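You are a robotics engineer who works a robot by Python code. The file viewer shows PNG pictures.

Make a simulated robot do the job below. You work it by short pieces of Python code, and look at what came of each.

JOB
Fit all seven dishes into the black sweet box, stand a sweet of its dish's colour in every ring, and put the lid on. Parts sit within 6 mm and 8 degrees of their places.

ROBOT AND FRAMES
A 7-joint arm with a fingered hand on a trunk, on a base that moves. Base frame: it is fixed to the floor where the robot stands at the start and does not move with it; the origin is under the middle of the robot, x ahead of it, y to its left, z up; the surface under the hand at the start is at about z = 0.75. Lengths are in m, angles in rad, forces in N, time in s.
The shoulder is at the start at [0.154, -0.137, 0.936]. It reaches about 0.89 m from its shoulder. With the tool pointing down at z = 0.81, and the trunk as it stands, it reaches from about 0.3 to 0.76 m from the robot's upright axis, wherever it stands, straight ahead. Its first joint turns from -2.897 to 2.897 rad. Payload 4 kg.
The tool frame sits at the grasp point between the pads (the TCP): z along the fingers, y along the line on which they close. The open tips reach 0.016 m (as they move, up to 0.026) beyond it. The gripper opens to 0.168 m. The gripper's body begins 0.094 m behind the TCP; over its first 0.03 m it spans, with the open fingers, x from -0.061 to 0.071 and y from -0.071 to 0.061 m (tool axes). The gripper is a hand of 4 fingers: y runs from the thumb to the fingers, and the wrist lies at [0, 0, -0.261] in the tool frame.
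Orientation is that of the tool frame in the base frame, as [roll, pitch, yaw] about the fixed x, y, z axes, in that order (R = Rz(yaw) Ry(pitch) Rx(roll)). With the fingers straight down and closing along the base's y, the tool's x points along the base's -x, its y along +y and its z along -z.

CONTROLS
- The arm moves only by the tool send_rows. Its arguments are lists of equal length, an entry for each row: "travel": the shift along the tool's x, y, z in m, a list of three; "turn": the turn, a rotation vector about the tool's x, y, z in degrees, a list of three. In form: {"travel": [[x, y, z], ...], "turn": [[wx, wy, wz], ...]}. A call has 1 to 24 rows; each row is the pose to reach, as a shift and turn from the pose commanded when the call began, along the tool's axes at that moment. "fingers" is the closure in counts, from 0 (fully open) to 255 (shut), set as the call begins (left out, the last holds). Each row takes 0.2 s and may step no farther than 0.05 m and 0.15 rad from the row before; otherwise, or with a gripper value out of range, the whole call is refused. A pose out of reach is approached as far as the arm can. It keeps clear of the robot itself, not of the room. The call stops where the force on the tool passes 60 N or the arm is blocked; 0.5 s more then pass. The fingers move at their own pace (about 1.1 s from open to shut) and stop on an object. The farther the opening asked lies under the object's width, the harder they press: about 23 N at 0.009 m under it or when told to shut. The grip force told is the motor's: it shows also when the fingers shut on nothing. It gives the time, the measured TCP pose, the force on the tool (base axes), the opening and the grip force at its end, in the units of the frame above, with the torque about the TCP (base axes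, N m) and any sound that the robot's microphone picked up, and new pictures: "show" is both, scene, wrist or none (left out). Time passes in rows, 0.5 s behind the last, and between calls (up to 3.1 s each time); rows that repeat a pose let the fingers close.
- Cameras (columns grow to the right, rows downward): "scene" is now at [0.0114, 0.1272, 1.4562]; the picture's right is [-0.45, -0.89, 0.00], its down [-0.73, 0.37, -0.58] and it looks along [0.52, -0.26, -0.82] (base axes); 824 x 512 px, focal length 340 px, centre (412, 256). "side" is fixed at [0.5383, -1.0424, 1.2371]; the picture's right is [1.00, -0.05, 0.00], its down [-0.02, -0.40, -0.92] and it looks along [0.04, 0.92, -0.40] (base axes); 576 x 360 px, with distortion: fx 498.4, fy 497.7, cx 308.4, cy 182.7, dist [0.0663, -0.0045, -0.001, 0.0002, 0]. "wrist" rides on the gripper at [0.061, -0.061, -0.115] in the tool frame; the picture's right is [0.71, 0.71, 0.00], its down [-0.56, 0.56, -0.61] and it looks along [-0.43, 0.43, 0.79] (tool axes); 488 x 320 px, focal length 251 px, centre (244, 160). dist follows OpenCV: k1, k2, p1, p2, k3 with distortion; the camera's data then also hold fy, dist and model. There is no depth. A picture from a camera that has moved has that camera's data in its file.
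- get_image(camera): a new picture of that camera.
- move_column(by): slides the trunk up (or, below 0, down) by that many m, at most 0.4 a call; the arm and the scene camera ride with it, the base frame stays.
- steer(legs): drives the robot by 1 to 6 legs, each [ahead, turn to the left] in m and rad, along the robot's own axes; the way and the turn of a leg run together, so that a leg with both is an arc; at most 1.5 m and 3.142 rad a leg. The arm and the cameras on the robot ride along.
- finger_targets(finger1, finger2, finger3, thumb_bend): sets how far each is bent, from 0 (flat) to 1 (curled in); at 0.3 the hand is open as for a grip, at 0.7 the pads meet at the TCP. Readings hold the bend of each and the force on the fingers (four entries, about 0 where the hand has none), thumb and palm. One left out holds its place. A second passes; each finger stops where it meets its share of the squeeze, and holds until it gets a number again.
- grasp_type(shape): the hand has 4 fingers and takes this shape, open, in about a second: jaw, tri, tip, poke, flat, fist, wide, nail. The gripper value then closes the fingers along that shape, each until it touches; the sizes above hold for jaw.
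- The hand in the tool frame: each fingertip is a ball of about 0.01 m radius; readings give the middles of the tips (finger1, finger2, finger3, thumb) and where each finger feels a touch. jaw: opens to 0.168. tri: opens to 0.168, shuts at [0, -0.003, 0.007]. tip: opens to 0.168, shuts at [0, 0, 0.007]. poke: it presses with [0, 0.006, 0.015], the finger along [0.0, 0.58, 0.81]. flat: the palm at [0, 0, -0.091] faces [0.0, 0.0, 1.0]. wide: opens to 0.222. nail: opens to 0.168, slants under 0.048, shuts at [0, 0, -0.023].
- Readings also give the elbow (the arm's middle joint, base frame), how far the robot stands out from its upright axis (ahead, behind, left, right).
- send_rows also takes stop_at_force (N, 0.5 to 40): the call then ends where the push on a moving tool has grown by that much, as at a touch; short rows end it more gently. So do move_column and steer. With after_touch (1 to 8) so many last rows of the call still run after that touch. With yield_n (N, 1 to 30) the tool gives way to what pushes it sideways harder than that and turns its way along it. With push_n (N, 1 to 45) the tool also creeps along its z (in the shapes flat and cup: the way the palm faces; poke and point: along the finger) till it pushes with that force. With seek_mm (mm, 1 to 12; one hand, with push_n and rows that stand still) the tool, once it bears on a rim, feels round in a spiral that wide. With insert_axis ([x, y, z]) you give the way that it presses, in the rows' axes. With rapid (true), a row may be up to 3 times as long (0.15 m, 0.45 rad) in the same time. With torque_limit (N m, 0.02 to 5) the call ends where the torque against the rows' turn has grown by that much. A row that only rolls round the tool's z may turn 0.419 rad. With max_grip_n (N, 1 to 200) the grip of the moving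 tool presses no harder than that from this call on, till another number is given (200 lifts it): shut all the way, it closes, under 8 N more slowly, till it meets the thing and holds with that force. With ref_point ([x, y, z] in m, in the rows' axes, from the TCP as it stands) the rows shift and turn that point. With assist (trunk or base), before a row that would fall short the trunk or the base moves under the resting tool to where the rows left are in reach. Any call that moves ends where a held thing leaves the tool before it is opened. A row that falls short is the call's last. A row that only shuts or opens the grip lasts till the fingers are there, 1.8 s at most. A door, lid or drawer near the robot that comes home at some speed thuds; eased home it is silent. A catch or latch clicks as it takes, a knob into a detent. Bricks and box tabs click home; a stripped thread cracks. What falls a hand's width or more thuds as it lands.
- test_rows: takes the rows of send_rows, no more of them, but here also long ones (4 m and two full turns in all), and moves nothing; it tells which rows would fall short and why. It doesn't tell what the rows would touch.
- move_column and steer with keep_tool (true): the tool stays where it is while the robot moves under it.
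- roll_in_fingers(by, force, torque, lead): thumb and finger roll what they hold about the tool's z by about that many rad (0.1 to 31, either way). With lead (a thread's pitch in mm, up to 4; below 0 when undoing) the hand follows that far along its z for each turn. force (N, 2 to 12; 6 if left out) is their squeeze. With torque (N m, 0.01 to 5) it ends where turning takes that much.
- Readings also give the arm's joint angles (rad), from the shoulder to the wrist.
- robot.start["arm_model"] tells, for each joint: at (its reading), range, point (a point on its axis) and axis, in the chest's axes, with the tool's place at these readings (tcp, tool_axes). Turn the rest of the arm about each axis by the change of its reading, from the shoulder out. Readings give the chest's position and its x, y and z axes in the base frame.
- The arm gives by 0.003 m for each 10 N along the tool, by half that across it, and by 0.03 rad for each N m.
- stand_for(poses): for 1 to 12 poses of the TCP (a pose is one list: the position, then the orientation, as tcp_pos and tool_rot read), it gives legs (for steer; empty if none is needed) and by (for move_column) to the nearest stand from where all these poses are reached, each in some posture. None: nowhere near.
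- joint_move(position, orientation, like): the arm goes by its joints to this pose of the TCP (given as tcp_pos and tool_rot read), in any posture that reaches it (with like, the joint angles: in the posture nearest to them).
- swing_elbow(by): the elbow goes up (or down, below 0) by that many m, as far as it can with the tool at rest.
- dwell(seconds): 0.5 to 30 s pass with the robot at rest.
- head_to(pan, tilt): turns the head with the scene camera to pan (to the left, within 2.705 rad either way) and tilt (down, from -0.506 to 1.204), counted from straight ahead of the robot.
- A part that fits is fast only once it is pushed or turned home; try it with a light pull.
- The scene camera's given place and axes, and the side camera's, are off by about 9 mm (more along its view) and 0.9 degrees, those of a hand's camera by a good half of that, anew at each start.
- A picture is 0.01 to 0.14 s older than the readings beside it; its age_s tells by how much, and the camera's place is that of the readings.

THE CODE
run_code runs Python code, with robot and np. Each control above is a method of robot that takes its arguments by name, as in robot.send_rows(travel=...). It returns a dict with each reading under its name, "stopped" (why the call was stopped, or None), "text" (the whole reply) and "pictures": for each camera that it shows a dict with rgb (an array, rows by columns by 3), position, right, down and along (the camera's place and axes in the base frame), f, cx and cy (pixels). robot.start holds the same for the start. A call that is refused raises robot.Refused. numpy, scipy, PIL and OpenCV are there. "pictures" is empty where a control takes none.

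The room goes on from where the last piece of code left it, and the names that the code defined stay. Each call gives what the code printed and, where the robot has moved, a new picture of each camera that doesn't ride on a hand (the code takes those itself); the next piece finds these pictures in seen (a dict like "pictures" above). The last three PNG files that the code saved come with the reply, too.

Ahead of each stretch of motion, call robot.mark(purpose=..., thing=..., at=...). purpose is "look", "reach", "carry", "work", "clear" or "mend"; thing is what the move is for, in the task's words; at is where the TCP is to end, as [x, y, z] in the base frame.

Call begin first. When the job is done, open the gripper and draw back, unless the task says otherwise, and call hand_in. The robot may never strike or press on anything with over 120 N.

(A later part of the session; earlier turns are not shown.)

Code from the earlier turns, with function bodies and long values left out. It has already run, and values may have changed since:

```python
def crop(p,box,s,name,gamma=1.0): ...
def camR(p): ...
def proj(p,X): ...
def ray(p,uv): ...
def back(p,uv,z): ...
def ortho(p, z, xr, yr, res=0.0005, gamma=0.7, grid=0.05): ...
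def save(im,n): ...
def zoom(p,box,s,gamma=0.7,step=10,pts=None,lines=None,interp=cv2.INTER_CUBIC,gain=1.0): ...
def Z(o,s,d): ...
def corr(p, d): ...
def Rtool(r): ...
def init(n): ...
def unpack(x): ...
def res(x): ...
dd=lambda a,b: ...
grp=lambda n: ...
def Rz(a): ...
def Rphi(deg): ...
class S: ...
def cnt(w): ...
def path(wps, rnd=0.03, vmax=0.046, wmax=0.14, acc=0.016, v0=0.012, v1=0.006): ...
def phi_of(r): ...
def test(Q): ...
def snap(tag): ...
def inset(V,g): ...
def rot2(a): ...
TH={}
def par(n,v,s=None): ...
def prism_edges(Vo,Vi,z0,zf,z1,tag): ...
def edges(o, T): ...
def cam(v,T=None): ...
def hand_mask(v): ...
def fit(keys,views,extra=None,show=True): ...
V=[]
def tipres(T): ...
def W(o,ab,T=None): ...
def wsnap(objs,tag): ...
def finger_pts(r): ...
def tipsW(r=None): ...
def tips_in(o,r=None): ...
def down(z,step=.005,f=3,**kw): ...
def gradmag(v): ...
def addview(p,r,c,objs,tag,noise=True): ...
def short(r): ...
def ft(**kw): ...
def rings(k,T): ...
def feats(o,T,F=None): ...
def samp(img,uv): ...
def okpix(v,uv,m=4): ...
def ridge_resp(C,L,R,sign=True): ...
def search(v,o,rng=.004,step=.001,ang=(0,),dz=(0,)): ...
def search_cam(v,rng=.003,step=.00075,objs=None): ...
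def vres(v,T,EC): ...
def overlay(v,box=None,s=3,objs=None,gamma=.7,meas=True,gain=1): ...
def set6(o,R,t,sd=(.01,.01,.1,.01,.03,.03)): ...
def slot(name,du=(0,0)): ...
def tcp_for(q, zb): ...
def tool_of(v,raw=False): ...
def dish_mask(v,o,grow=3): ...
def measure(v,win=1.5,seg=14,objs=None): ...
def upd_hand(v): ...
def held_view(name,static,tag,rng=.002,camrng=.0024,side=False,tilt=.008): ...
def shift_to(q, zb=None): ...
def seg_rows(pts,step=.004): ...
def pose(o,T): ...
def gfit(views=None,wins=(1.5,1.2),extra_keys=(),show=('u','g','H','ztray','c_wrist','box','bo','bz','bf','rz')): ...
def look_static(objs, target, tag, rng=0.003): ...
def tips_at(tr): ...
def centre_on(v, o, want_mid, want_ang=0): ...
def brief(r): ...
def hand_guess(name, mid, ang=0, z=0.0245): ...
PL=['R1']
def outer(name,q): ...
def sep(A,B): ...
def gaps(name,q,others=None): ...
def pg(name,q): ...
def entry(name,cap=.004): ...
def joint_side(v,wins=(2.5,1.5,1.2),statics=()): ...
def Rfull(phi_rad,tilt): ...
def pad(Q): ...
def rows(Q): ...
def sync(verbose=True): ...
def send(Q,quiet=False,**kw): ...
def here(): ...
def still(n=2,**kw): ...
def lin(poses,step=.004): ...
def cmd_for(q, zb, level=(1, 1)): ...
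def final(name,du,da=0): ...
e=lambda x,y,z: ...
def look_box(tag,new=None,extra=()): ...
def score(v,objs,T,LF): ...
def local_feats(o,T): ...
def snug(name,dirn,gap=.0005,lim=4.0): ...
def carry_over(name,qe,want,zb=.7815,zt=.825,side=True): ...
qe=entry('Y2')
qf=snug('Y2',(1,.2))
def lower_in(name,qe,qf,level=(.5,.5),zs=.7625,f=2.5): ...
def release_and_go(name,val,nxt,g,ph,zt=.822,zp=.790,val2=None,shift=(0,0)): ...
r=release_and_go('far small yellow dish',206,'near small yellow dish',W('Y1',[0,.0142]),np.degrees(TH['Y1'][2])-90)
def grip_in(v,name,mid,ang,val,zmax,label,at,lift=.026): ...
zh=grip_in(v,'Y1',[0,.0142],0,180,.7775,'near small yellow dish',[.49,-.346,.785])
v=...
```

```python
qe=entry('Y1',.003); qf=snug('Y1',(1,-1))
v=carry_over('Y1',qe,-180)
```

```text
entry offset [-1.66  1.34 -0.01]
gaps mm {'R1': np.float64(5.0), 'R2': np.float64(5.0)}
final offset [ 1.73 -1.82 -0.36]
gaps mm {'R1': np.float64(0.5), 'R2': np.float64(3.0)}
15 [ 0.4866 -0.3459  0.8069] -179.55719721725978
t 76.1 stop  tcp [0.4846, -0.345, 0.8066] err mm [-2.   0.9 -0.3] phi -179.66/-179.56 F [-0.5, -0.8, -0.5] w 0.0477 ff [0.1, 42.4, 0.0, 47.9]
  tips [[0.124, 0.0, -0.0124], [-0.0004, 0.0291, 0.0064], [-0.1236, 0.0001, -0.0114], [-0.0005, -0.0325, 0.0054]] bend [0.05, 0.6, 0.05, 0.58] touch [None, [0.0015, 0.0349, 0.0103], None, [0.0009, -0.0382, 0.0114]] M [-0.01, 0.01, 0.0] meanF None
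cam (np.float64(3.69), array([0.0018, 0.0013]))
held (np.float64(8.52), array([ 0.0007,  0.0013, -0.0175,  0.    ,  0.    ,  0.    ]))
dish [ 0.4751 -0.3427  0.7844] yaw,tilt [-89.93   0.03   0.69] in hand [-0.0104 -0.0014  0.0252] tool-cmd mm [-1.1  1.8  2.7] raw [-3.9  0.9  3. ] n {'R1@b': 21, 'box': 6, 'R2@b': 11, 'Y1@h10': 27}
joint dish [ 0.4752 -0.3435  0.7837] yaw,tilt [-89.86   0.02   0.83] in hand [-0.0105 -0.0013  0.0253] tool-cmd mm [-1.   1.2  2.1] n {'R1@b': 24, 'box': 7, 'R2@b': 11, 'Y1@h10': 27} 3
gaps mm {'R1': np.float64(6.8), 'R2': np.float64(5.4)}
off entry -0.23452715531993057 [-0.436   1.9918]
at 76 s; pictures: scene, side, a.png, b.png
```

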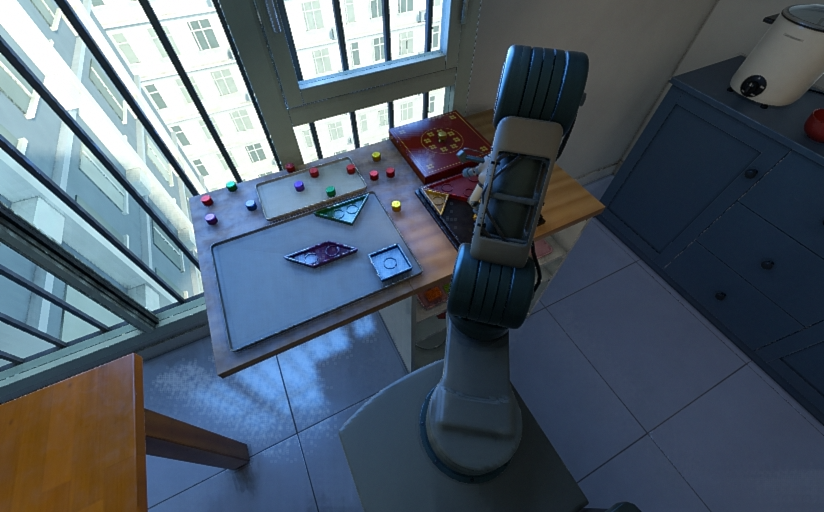

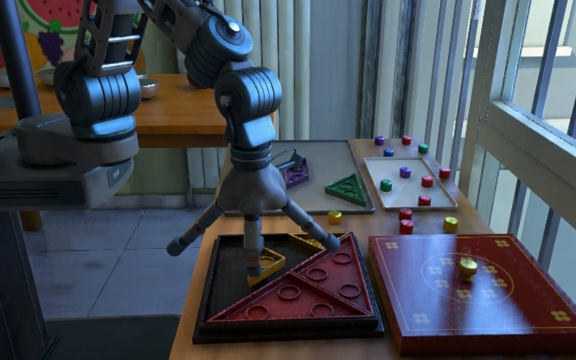

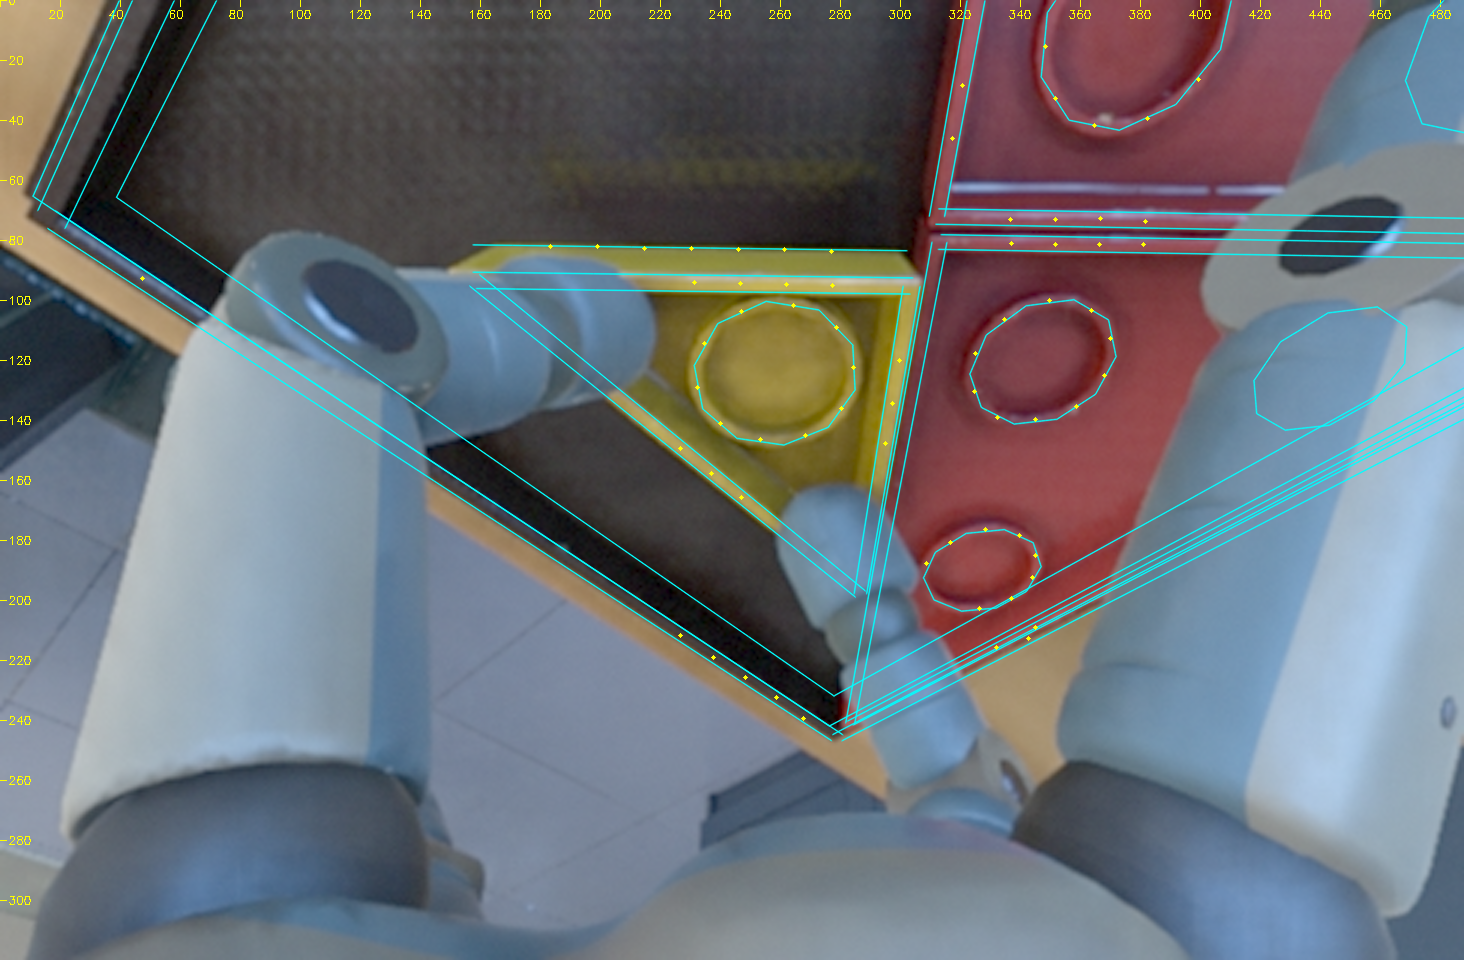

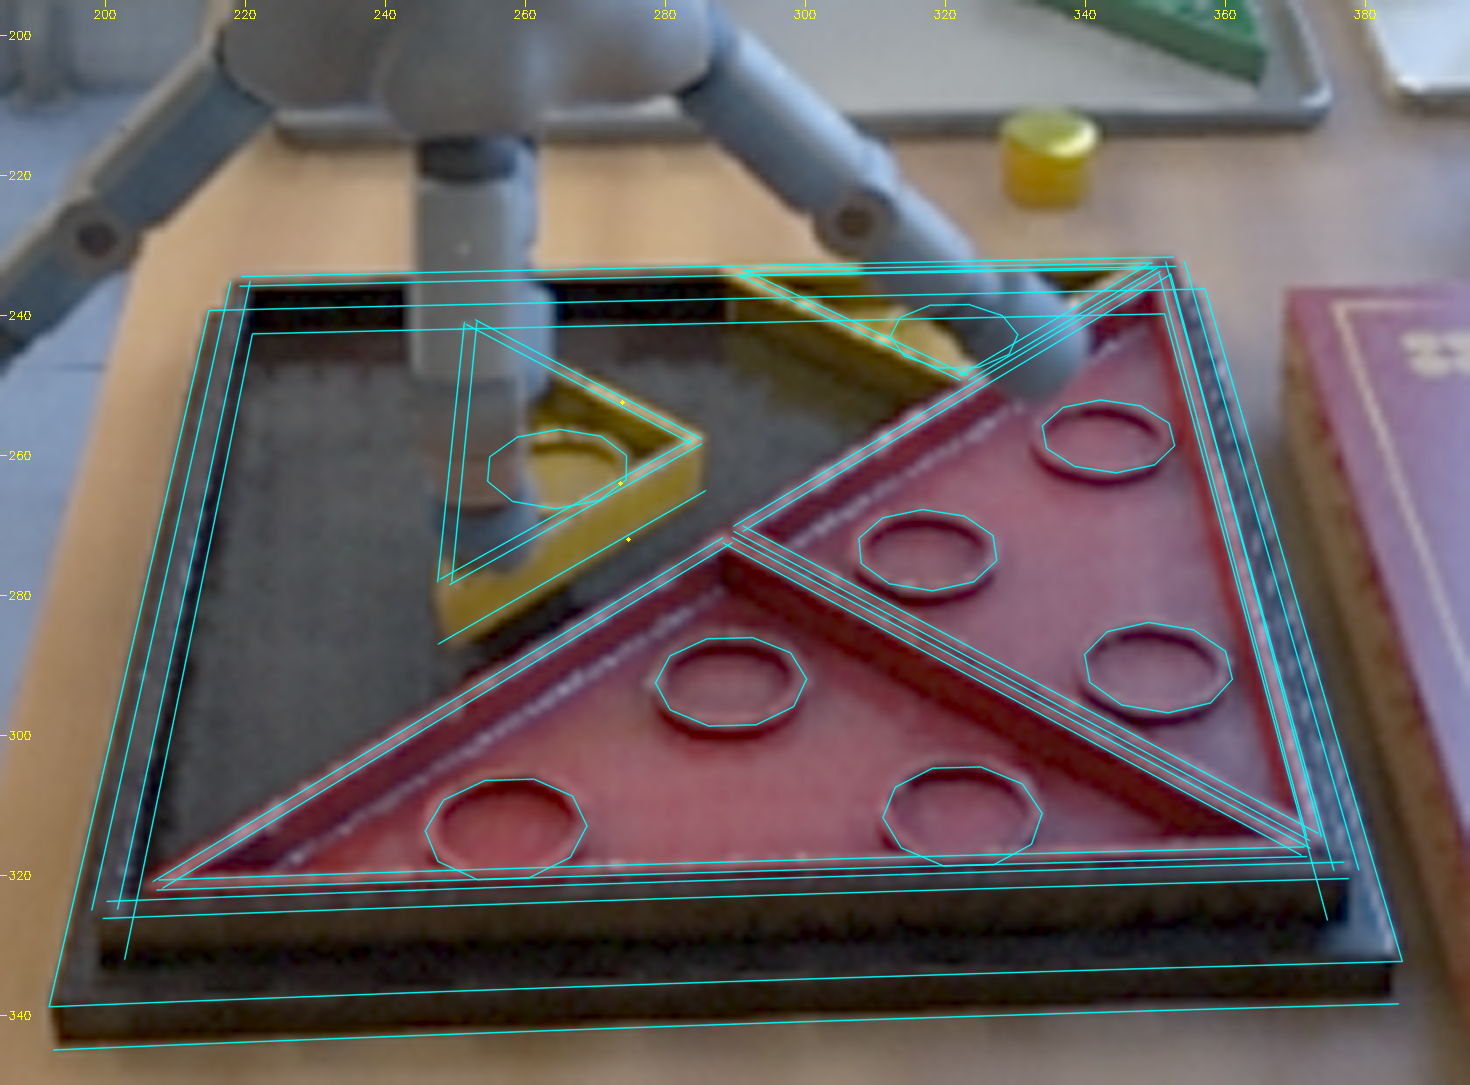

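```python
for p_,ph_,r_ in S.log[-16:]:
    print(r_['clock'],r_['shape'],'w',r_['gripper_width'],'gf',r_['gripper_force'],'ff',r_['finger forces'],'bend',r_['bend'],np.array(r_['fingertips'])[[1,3]][:,1:].round(4).tolist())
print(S.last['text'])
a=V[-2]['p'] if V[-1]['tag']=='Y1 over' else None
print([vv['tag'] for vv in V[-4:]])
save(np.hstack([zoom(vv['p'],(40,60,340,300),2,.7,0) for vv in V[-3:]]),'a.png')
```

```text
43.7 fingers w 0.1449 gf 14.5 ff [0.0, 12.7, 0.0, 0.0, 16.1, 0.0] bend [0.05, 0.37, 0.0, 0.25] [[0.0774, 0.0088], [-0.1003, 0.0038]]
46.3 fingers w 0.145 gf 15.1 ff [0.0, 13.3, 0.0, 0.0, 16.5, 0.0] bend [0.05, 0.37, 0.0, 0.25] [[0.0774, 0.0088], [-0.1003, 0.0038]]
47.3 tip w 0.1324 gf 0.1 ff [0.1, 0.0, 1.4, 0.1, 1.8, 0.1] bend [0.08, 0.43, 0.07, 0.37] [[0.0649, 0.0092], [-0.0744, 0.0087]]
48.9 tip w 0.1406 gf 0.1 ff [0.1, 0.0, 0.0, 0.0, 0.1, 0.1] bend [0.05, 0.36, 0.04, 0.37] [[0.0799, 0.0072], [-0.0789, 0.0065]]
52.7 tip w 0.0305 gf 0.1 ff [0.0, 0.0, 0.0, 0.0, 0.1, 0.0] bend [0.05, 0.63, 0.04, 0.63] [[0.0234, 0.006], [-0.0238, 0.0068]]
54.6 tip w 0.0315 gf 0.0 ff [0.1, 0.1, 0.0, 0.1, 0.4, 0.0] bend [0.05, 0.63, 0.04, 0.62] [[0.0234, 0.006], [-0.0241, 0.0055]]
56.3 tip w 0.0479 gf 1.2 ff [0.1, 4.7, 0.0, 0.0, 4.5, 0.0] bend [0.12, 0.62, 0.14, 0.58] [[0.0268, 0.0044], [-0.0316, 0.0049]]
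57.7 tip w 0.0475 gf 0.8 ff [0.0, 5.4, 0.0, 0.1, 5.0, 0.1] bend [0.06, 0.62, 0.06, 0.59] [[0.028, 0.0054], [-0.0321, 0.0057]]
61.2 tip w 0.0474 gf 0.3 ff [0.0, 4.7, 0.1, 0.0, 4.6, 0.1] bend [0.06, 0.62, 0.06, 0.59] [[0.028, 0.0054], [-0.0321, 0.0057]]
64.4 tip w 0.0473 gf 0.5 ff [0.1, 5.0, 0.0, 0.1, 5.6, 0.1] bend [0.06, 0.62, 0.06, 0.59] [[0.028, 0.0054], [-0.0321, 0.0057]]
65.6 tip w 0.0283 gf 19.2 ff [0.0, 0.0, 0.0, 0.0, 0.0, 0.0] bend [0.1, 0.72, 0.1, 0.64] [[0.0101, 0.0004], [-0.0162, 0.0021]]
67.7 tip w 0.0328 gf 0.0 ff [0.1, 0.0, 0.1, 0.1, 0.1, 0.0] bend [0.05, 0.62, 0.05, 0.62] [[0.0259, 0.0072], [-0.0254, 0.0071]]
69.6 tip w 0.0331 gf 0.2 ff [0.0, 0.1, 0.1, 0.0, 0.7, 0.0] bend [0.05, 0.62, 0.05, 0.62] [[0.0259, 0.0072], [-0.0254, 0.0071]]
71.1 tip w 0.0484 gf 0.0 ff [0.1, 13.4, 0.0, 0.1, 13.2, 0.0] bend [0.05, 0.61, 0.05, 0.58] [[0.0282, 0.0041], [-0.0328, 0.0056]]
72.6 tip w 0.0451 gf 0.1 ff [0.0, 21.9, 0.1, 0.0, 22.6, 0.0] bend [0.05, 0.6, 0.05, 0.59] [[0.0291, 0.0064], [-0.0318, 0.0071]]
76.1 tip w 0.0477 gf 0.1 ff [0.1, 42.4, 0.0, 0.0, 47.9, 0.1] bend [0.05, 0.6, 0.05, 0.58] [[0.0291, 0.0064], [-0.0325, 0.0054]]
clock: 76.1
tcp_pos: [0.4846, -0.345, 0.8066]
tool_rot: [-3.14, 0.001, 0.006]
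force: [-0.5, -0.8, -0.5]
moment: [-0.01, 0.01, 0.0]
gripper_width: 0.0477
gripper_force: 0.1
shape: tip
bend: [0.05, 0.6, 0.05, 0.58]
finger forces: [0.1, 42.4, 0.0, 0.0, 47.9, 0.1]
fingertips: [[0.124, 0.0, -0.0124], [-0.0004, 0.0291, 0.0064], [-0.1236, 0.0001, -0.0114], [-0.0005, -0.0325, 0.0054]]
touch: [-, [0.0015, 0.0349, 0.0103], -, [0.0009, -0.0382, 0.0114]]
joint angles: [0.609, 0.105, 0.456, 1.859, -0.003, 0.829, 0.852]
elbow: [0.3088, -0.1924, 1.235]
joints allow a turn about the tool's z of: [2.269, -4.014]
trunk travel left (down, up): [-0.5, 0.09]
robot x, y, heading: [-0.0001, 0.001, 0.0]
stands out: [0.623, 0.255, 0.267, 0.424]
chest position: [-0.0002, 0.001, 1.0159]
chest axes: [[1.0, 0.0, -0.0001], [0.0, 1.0, 0.0], [0.0001, 0.0, 1.0]]
head pan, tilt: [-0.466, 0.955]
['Y2 over', 'Y1 pre', 'Y1 lifted', 'Y1 over']
at 76 s; pictures: a.png
```

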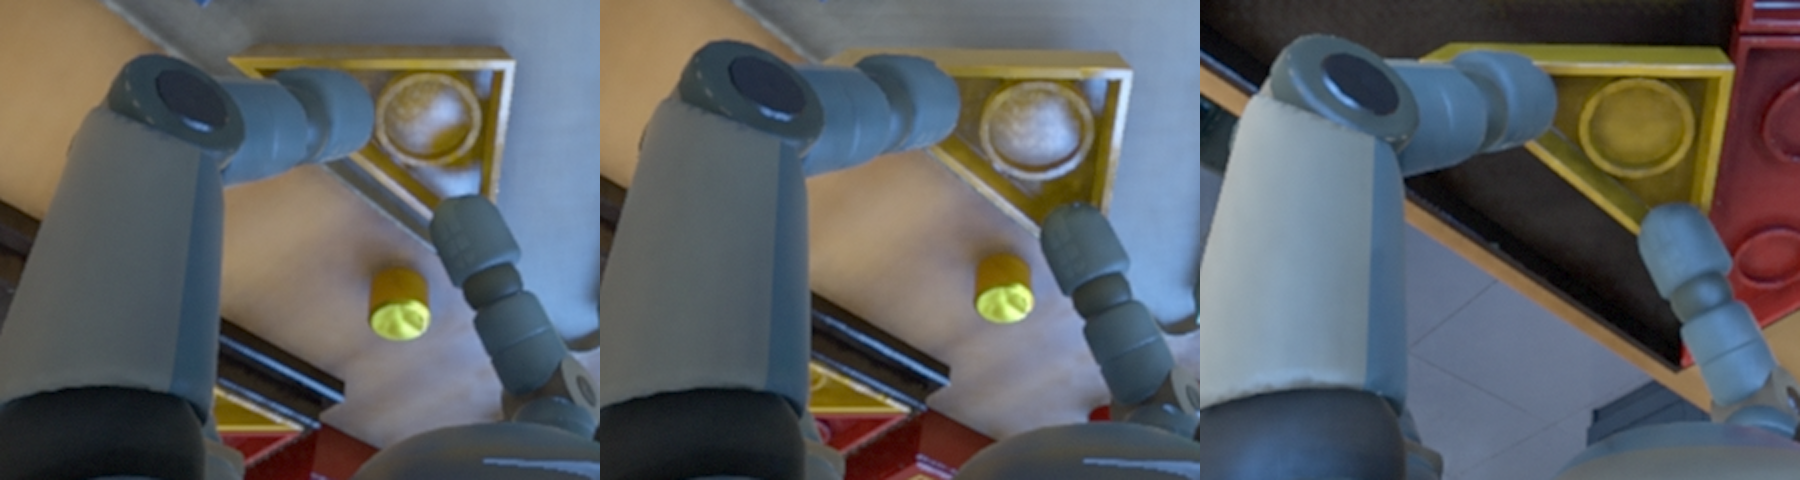

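```python
h=np.array(here()); 
tg=[cmd_for(qe,.770),cmd_for(qf,.7625),cmd_for(qf,.761)]
Q=np.array(lin(tg,.008))
print(np.round(h,4)); print(np.round(Q,4))
assert np.linalg.norm(Q[0][:3]-h[:3])<0.012 and 0.780<Q[-1][2]<0.789 and np.linalg.norm(Q[-1][:2]-h[:2])<0.012
robot.mark(purpose='carry',thing='yellow dish',at=[float(x) for x in Q[-1][:3]])
r=send(Q); print(r['text'])
if r['stopped'] is None and abs(r['tcp_pos'][2]-Q[-1][2])<0.003:
    robot.mark(purpose='clear',thing='yellow dish',at=[float(x) for x in Q[-1][:3]])
    r=still(2,fingers=206); print(r['text'])
```

```text
[ 0.4866 -0.3459  0.8069 -3.1339  0.     -0.    ]
[[ 0.4867 -0.3469  0.8001 -3.1318 -0.0001 -0.0072]
 [ 0.4868 -0.3478  0.7934 -3.1298 -0.0003 -0.0145]
 [ 0.4884 -0.3494  0.7896 -3.1315 -0.0003 -0.0145]
 [ 0.4901 -0.351   0.7859 -3.1332 -0.0003 -0.0145]
 [ 0.4901 -0.351   0.7844 -3.1332 -0.0003 -0.0145]]
t 77.4 stop  tcp [0.4886, -0.35, 0.7871] err mm [-1.5  1.   2.7] phi -179.77/-179.52 F [-2.3, 2.1, 5.0] w 0.0477 ff [0.0, 45.1, 0.0, 49.4]
clock: 77.4
tcp_pos: [0.4886, -0.35, 0.7871]
tool_rot: [3.14, -0.013, 0.004]
force: [-2.3, 2.1, 5.0]
moment: [0.24, 0.07, -0.03]
gripper_width: 0.0477
gripper_force: 0.0
shape: tip
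bend: [0.05, 0.6, 0.05, 0.58]
finger forces: [0.0, 45.1, 0.0, 0.0, 49.4, 0.0]
fingertips: [[0.124, 0.0, -0.0124], [-0.0004, 0.0291, 0.0064], [-0.1236, 0.0001, -0.0114], [-0.0005, -0.0325, 0.0054]]
touch: [-, [0.0024, 0.0345, 0.0103], -, [0.0008, -0.0378, 0.0109]]
joint angles: [0.613, 0.11, 0.517, 1.852, -0.01, 0.763, 0.85]
elbow: [0.3159, -0.2007, 1.2265]
joints allow a turn about the tool's z of: [2.269, -4.014]
trunk travel left (down, up): [-0.5, 0.09]
robot x, y, heading: [-0.0001, 0.001, 0.0]
stands out: [0.626, 0.255, 0.267, 0.429]
chest position: [-0.0007, 0.0011, 1.0161]
chest axes: [[1.0, 0.0, 0.0004], [0.0, 1.0, -0.0002], [-0.0004, 0.0002, 1.0]]
head pan, tilt: [-0.466, 0.955]
t 78.3 stop  tcp [0.4896, -0.352, 0.7846] err mm [-0.5 -1.   0.2] phi -179.54/-179.52 F [0.3, -0.3, 0.4] w 0.033 ff [0.1, 0.0, 0.1, 0.0]
clock: 78.3
tcp_pos: [0.4896, -0.352, 0.7846]
tool_rot: [3.137, -0.015, 0.008]
force: [0.3, -0.3, 0.4]
mean force: [-0.74, 0.82, 3.24]
moment: [-0.01, 0.02, 0.01]
gripper_width: 0.033
gripper_force: 9.9
shape: tip
bend: [0.07, 0.68, 0.07, 0.63]
finger forces: [0.1, 0.0, 0.1, 0.0, 0.0, 0.0]
fingertips: [[0.122, 0.0002, -0.0095], [-0.0001, 0.0168, 0.0021], [-0.1219, -0.0002, -0.0097], [0.001, -0.0203, 0.0036]]
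joint angles: [0.613, 0.11, 0.518, 1.854, -0.007, 0.756, 0.848]
elbow: [0.3171, -0.1981, 1.2248]
joints allow a turn about the tool's z of: [2.269, -4.014]
trunk travel left (down, up): [-0.5, 0.09]
robot x, y, heading: [-0.0001, 0.001, 0.0]
stands out: [0.625, 0.255, 0.267, 0.422]
chest position: [-0.0002, 0.0009, 1.0159]
chest axes: [[1.0, 0.0, 0.0], [0.0, 1.0, 0.0001], [0.0, -0.0001, 1.0]]
head pan, tilt: [-0.466, 0.955]
at 78 s; pictures: scene, side
```

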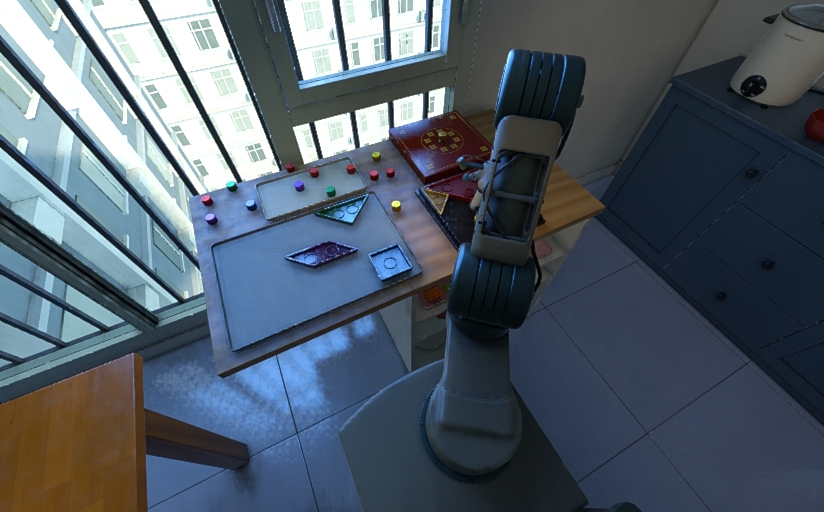

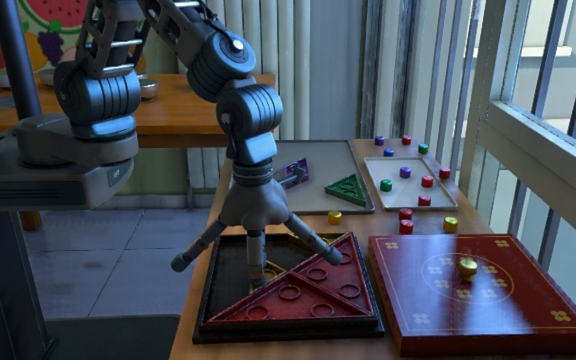

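```python
import inspect
im=robot.get_image(camera='wrist')
print(im.keys())
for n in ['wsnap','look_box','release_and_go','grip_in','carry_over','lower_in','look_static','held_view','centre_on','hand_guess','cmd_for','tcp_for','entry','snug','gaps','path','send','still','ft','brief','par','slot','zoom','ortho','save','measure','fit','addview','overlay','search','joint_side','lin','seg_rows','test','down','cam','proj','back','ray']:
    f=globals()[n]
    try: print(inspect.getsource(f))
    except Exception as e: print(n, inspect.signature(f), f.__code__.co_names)
```

```text
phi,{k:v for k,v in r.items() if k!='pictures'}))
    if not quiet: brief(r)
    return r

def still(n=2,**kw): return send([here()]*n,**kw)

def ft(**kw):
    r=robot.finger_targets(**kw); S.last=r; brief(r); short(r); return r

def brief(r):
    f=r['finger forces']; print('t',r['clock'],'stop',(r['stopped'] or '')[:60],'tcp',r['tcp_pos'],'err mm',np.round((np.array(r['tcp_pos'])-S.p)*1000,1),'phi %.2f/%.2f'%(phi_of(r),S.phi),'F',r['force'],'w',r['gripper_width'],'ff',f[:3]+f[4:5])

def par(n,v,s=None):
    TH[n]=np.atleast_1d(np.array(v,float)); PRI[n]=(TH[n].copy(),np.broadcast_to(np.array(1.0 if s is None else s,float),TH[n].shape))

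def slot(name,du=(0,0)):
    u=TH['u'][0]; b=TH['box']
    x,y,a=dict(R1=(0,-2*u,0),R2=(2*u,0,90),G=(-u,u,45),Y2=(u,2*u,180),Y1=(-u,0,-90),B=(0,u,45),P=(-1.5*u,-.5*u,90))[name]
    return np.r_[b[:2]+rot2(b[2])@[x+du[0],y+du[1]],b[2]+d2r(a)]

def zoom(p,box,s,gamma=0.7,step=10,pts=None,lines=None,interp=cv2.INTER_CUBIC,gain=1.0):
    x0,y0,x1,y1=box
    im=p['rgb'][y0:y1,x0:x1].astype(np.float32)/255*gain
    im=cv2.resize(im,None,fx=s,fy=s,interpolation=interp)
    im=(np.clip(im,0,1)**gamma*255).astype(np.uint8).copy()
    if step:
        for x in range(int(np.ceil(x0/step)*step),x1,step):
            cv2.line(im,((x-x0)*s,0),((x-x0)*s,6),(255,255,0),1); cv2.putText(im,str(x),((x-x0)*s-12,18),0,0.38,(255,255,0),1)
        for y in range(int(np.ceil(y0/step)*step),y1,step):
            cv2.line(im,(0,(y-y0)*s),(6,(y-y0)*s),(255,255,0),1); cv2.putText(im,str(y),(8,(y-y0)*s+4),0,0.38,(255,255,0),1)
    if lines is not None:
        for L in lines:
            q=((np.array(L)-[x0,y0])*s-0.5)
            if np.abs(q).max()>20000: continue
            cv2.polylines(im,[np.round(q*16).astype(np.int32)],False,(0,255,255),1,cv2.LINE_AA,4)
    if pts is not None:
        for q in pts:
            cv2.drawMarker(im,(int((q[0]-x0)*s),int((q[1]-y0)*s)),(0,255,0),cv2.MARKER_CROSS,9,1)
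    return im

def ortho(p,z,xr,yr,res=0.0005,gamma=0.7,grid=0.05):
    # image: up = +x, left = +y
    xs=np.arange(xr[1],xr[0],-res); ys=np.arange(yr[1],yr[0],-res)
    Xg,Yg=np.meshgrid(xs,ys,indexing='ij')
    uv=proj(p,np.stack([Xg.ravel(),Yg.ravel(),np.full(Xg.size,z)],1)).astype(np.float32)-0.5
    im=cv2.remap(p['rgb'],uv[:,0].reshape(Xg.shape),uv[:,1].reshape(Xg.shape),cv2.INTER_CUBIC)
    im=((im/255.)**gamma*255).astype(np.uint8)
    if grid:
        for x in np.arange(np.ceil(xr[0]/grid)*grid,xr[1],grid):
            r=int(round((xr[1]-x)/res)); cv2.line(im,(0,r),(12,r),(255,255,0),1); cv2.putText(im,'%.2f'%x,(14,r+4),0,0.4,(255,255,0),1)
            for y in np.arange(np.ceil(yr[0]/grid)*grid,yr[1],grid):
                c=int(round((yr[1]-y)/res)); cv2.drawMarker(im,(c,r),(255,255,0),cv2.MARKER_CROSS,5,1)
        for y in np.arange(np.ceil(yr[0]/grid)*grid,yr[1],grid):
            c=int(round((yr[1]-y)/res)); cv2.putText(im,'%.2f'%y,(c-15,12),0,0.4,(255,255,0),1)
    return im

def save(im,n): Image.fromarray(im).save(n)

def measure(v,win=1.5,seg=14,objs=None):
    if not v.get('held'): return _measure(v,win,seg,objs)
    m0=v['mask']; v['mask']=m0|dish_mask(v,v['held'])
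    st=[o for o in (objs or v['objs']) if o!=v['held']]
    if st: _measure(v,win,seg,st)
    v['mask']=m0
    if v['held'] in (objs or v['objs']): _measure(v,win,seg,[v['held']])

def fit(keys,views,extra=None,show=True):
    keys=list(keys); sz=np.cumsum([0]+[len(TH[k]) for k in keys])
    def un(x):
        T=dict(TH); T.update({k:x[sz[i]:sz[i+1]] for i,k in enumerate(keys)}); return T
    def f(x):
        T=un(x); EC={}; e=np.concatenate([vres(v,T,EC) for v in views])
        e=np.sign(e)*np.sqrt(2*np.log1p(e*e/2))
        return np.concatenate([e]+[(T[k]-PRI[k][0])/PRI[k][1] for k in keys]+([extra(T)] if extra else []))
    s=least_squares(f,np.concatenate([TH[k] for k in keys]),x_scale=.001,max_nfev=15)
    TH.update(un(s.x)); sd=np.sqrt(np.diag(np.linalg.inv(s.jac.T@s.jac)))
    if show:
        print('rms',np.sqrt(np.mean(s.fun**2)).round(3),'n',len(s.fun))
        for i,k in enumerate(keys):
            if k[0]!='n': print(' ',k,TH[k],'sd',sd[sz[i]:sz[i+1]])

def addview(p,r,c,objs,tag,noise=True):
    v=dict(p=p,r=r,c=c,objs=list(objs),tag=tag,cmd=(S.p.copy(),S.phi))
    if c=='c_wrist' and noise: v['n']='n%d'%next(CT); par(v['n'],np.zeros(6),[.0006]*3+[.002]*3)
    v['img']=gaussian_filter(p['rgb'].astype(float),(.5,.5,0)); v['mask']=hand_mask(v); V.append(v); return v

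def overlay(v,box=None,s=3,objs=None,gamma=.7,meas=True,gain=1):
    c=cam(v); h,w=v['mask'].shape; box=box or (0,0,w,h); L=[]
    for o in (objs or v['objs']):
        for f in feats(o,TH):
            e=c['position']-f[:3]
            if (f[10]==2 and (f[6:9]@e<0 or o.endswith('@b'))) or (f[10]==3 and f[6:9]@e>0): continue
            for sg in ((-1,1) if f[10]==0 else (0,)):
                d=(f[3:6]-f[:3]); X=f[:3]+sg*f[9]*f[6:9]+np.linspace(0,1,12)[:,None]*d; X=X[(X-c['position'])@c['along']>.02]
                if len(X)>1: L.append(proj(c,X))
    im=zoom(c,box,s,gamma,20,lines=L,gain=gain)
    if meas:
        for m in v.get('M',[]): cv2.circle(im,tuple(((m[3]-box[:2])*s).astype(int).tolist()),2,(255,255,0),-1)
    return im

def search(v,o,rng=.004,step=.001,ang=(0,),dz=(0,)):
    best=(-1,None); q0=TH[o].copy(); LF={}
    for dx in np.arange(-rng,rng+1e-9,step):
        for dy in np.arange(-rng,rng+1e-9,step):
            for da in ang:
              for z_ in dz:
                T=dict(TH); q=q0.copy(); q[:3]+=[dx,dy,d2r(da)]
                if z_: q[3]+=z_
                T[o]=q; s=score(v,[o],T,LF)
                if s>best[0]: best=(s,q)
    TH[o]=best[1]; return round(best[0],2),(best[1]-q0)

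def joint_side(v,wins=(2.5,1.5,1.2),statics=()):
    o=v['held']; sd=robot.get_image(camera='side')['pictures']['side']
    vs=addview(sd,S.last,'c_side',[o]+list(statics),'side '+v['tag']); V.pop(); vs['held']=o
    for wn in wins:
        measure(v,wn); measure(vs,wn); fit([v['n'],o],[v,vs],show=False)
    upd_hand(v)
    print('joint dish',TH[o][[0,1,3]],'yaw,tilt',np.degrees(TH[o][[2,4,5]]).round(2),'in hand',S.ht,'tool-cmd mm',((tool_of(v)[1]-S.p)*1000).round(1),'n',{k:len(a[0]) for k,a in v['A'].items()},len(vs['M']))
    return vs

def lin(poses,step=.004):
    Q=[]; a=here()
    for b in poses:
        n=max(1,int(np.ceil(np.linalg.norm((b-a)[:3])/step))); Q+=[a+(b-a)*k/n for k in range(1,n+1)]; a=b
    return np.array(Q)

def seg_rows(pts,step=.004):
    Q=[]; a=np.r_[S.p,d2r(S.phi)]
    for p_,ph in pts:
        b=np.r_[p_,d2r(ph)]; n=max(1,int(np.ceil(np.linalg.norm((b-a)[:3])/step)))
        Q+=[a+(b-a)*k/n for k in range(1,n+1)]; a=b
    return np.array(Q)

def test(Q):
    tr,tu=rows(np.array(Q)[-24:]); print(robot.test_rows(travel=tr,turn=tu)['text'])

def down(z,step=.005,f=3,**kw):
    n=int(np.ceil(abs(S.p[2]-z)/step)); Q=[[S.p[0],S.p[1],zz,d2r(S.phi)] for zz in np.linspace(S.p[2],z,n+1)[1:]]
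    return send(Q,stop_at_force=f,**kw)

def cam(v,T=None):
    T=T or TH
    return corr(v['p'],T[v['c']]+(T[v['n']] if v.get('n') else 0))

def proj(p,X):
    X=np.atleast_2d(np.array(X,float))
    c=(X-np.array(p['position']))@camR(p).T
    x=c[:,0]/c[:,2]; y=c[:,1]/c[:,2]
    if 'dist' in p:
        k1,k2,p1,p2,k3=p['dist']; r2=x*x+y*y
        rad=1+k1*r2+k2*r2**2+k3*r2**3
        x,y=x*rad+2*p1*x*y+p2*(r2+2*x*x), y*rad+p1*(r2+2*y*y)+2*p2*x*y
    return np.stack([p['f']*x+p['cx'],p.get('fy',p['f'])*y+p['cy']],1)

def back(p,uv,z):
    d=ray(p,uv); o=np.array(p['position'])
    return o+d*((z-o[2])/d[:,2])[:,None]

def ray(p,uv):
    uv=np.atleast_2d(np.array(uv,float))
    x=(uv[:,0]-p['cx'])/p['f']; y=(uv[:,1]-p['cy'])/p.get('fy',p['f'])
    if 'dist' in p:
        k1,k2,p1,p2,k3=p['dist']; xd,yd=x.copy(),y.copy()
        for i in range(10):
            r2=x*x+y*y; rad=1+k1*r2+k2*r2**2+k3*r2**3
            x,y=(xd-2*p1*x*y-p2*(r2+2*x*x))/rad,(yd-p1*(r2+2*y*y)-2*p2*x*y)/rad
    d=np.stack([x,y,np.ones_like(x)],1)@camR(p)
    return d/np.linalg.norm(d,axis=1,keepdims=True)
at 78 s; pictures: none, as the robot has not moved
```

```python
par('Y1@b',qf,[.003,.003,.03]); PL.append('Y1')
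v,vs=look_box('Y1 released','Y1@b')
save(overlay(v,gamma=.5,meas=False),'a.png'); save(zoom(v['p'],(0,0,488,320),3,.5,0),'b.png')
save(overlay(vs,(185,195,395,350),7,gamma=.55,meas=False),'c.png')
print(TH['P'],TH['B'],TH['G'])
```

```text
cam (np.float64(4.98), array([ 0.0018, -0.0006]))
new (np.float64(8.27), array([-0.0015,  0.    ,  0.0175]))
box [ 0.5375 -0.3458  0.0061] moved [ 0.1  0.6 -0. ] n 7 65 
R1@b [ 0.5391 -0.4672  0.0014] moved [-0.2  0.1 -0.1] n 25 22 ('off slot', array([ 0.9, -1. , -0.3]))
R2@b [ 0.6582 -0.3455  1.5806] moved [-0.3 -0.   0.4] n 11 17 ('off slot', array([ 0.3, -0.3,  0.2]))
Y2@b [ 0.5987 -0.2242 -3.1402] moved [-0.2  0.3  0. ] n 0 2 ('off slot', array([   1.7,    0.9, -360.3]))
Y1@b [ 0.4773 -0.3485 -1.5553] moved [-1.7  0.1  0.7] n 15 3 ('off slot', array([-0. , -2.3,  0.5]))
[0.5653 0.1044 1.568 ] [ 0.4658 -0.0418 -0.0008] [ 0.7093 -0.0001  1.5749]
at 78 s; pictures: a.png, b.png, c.png
```

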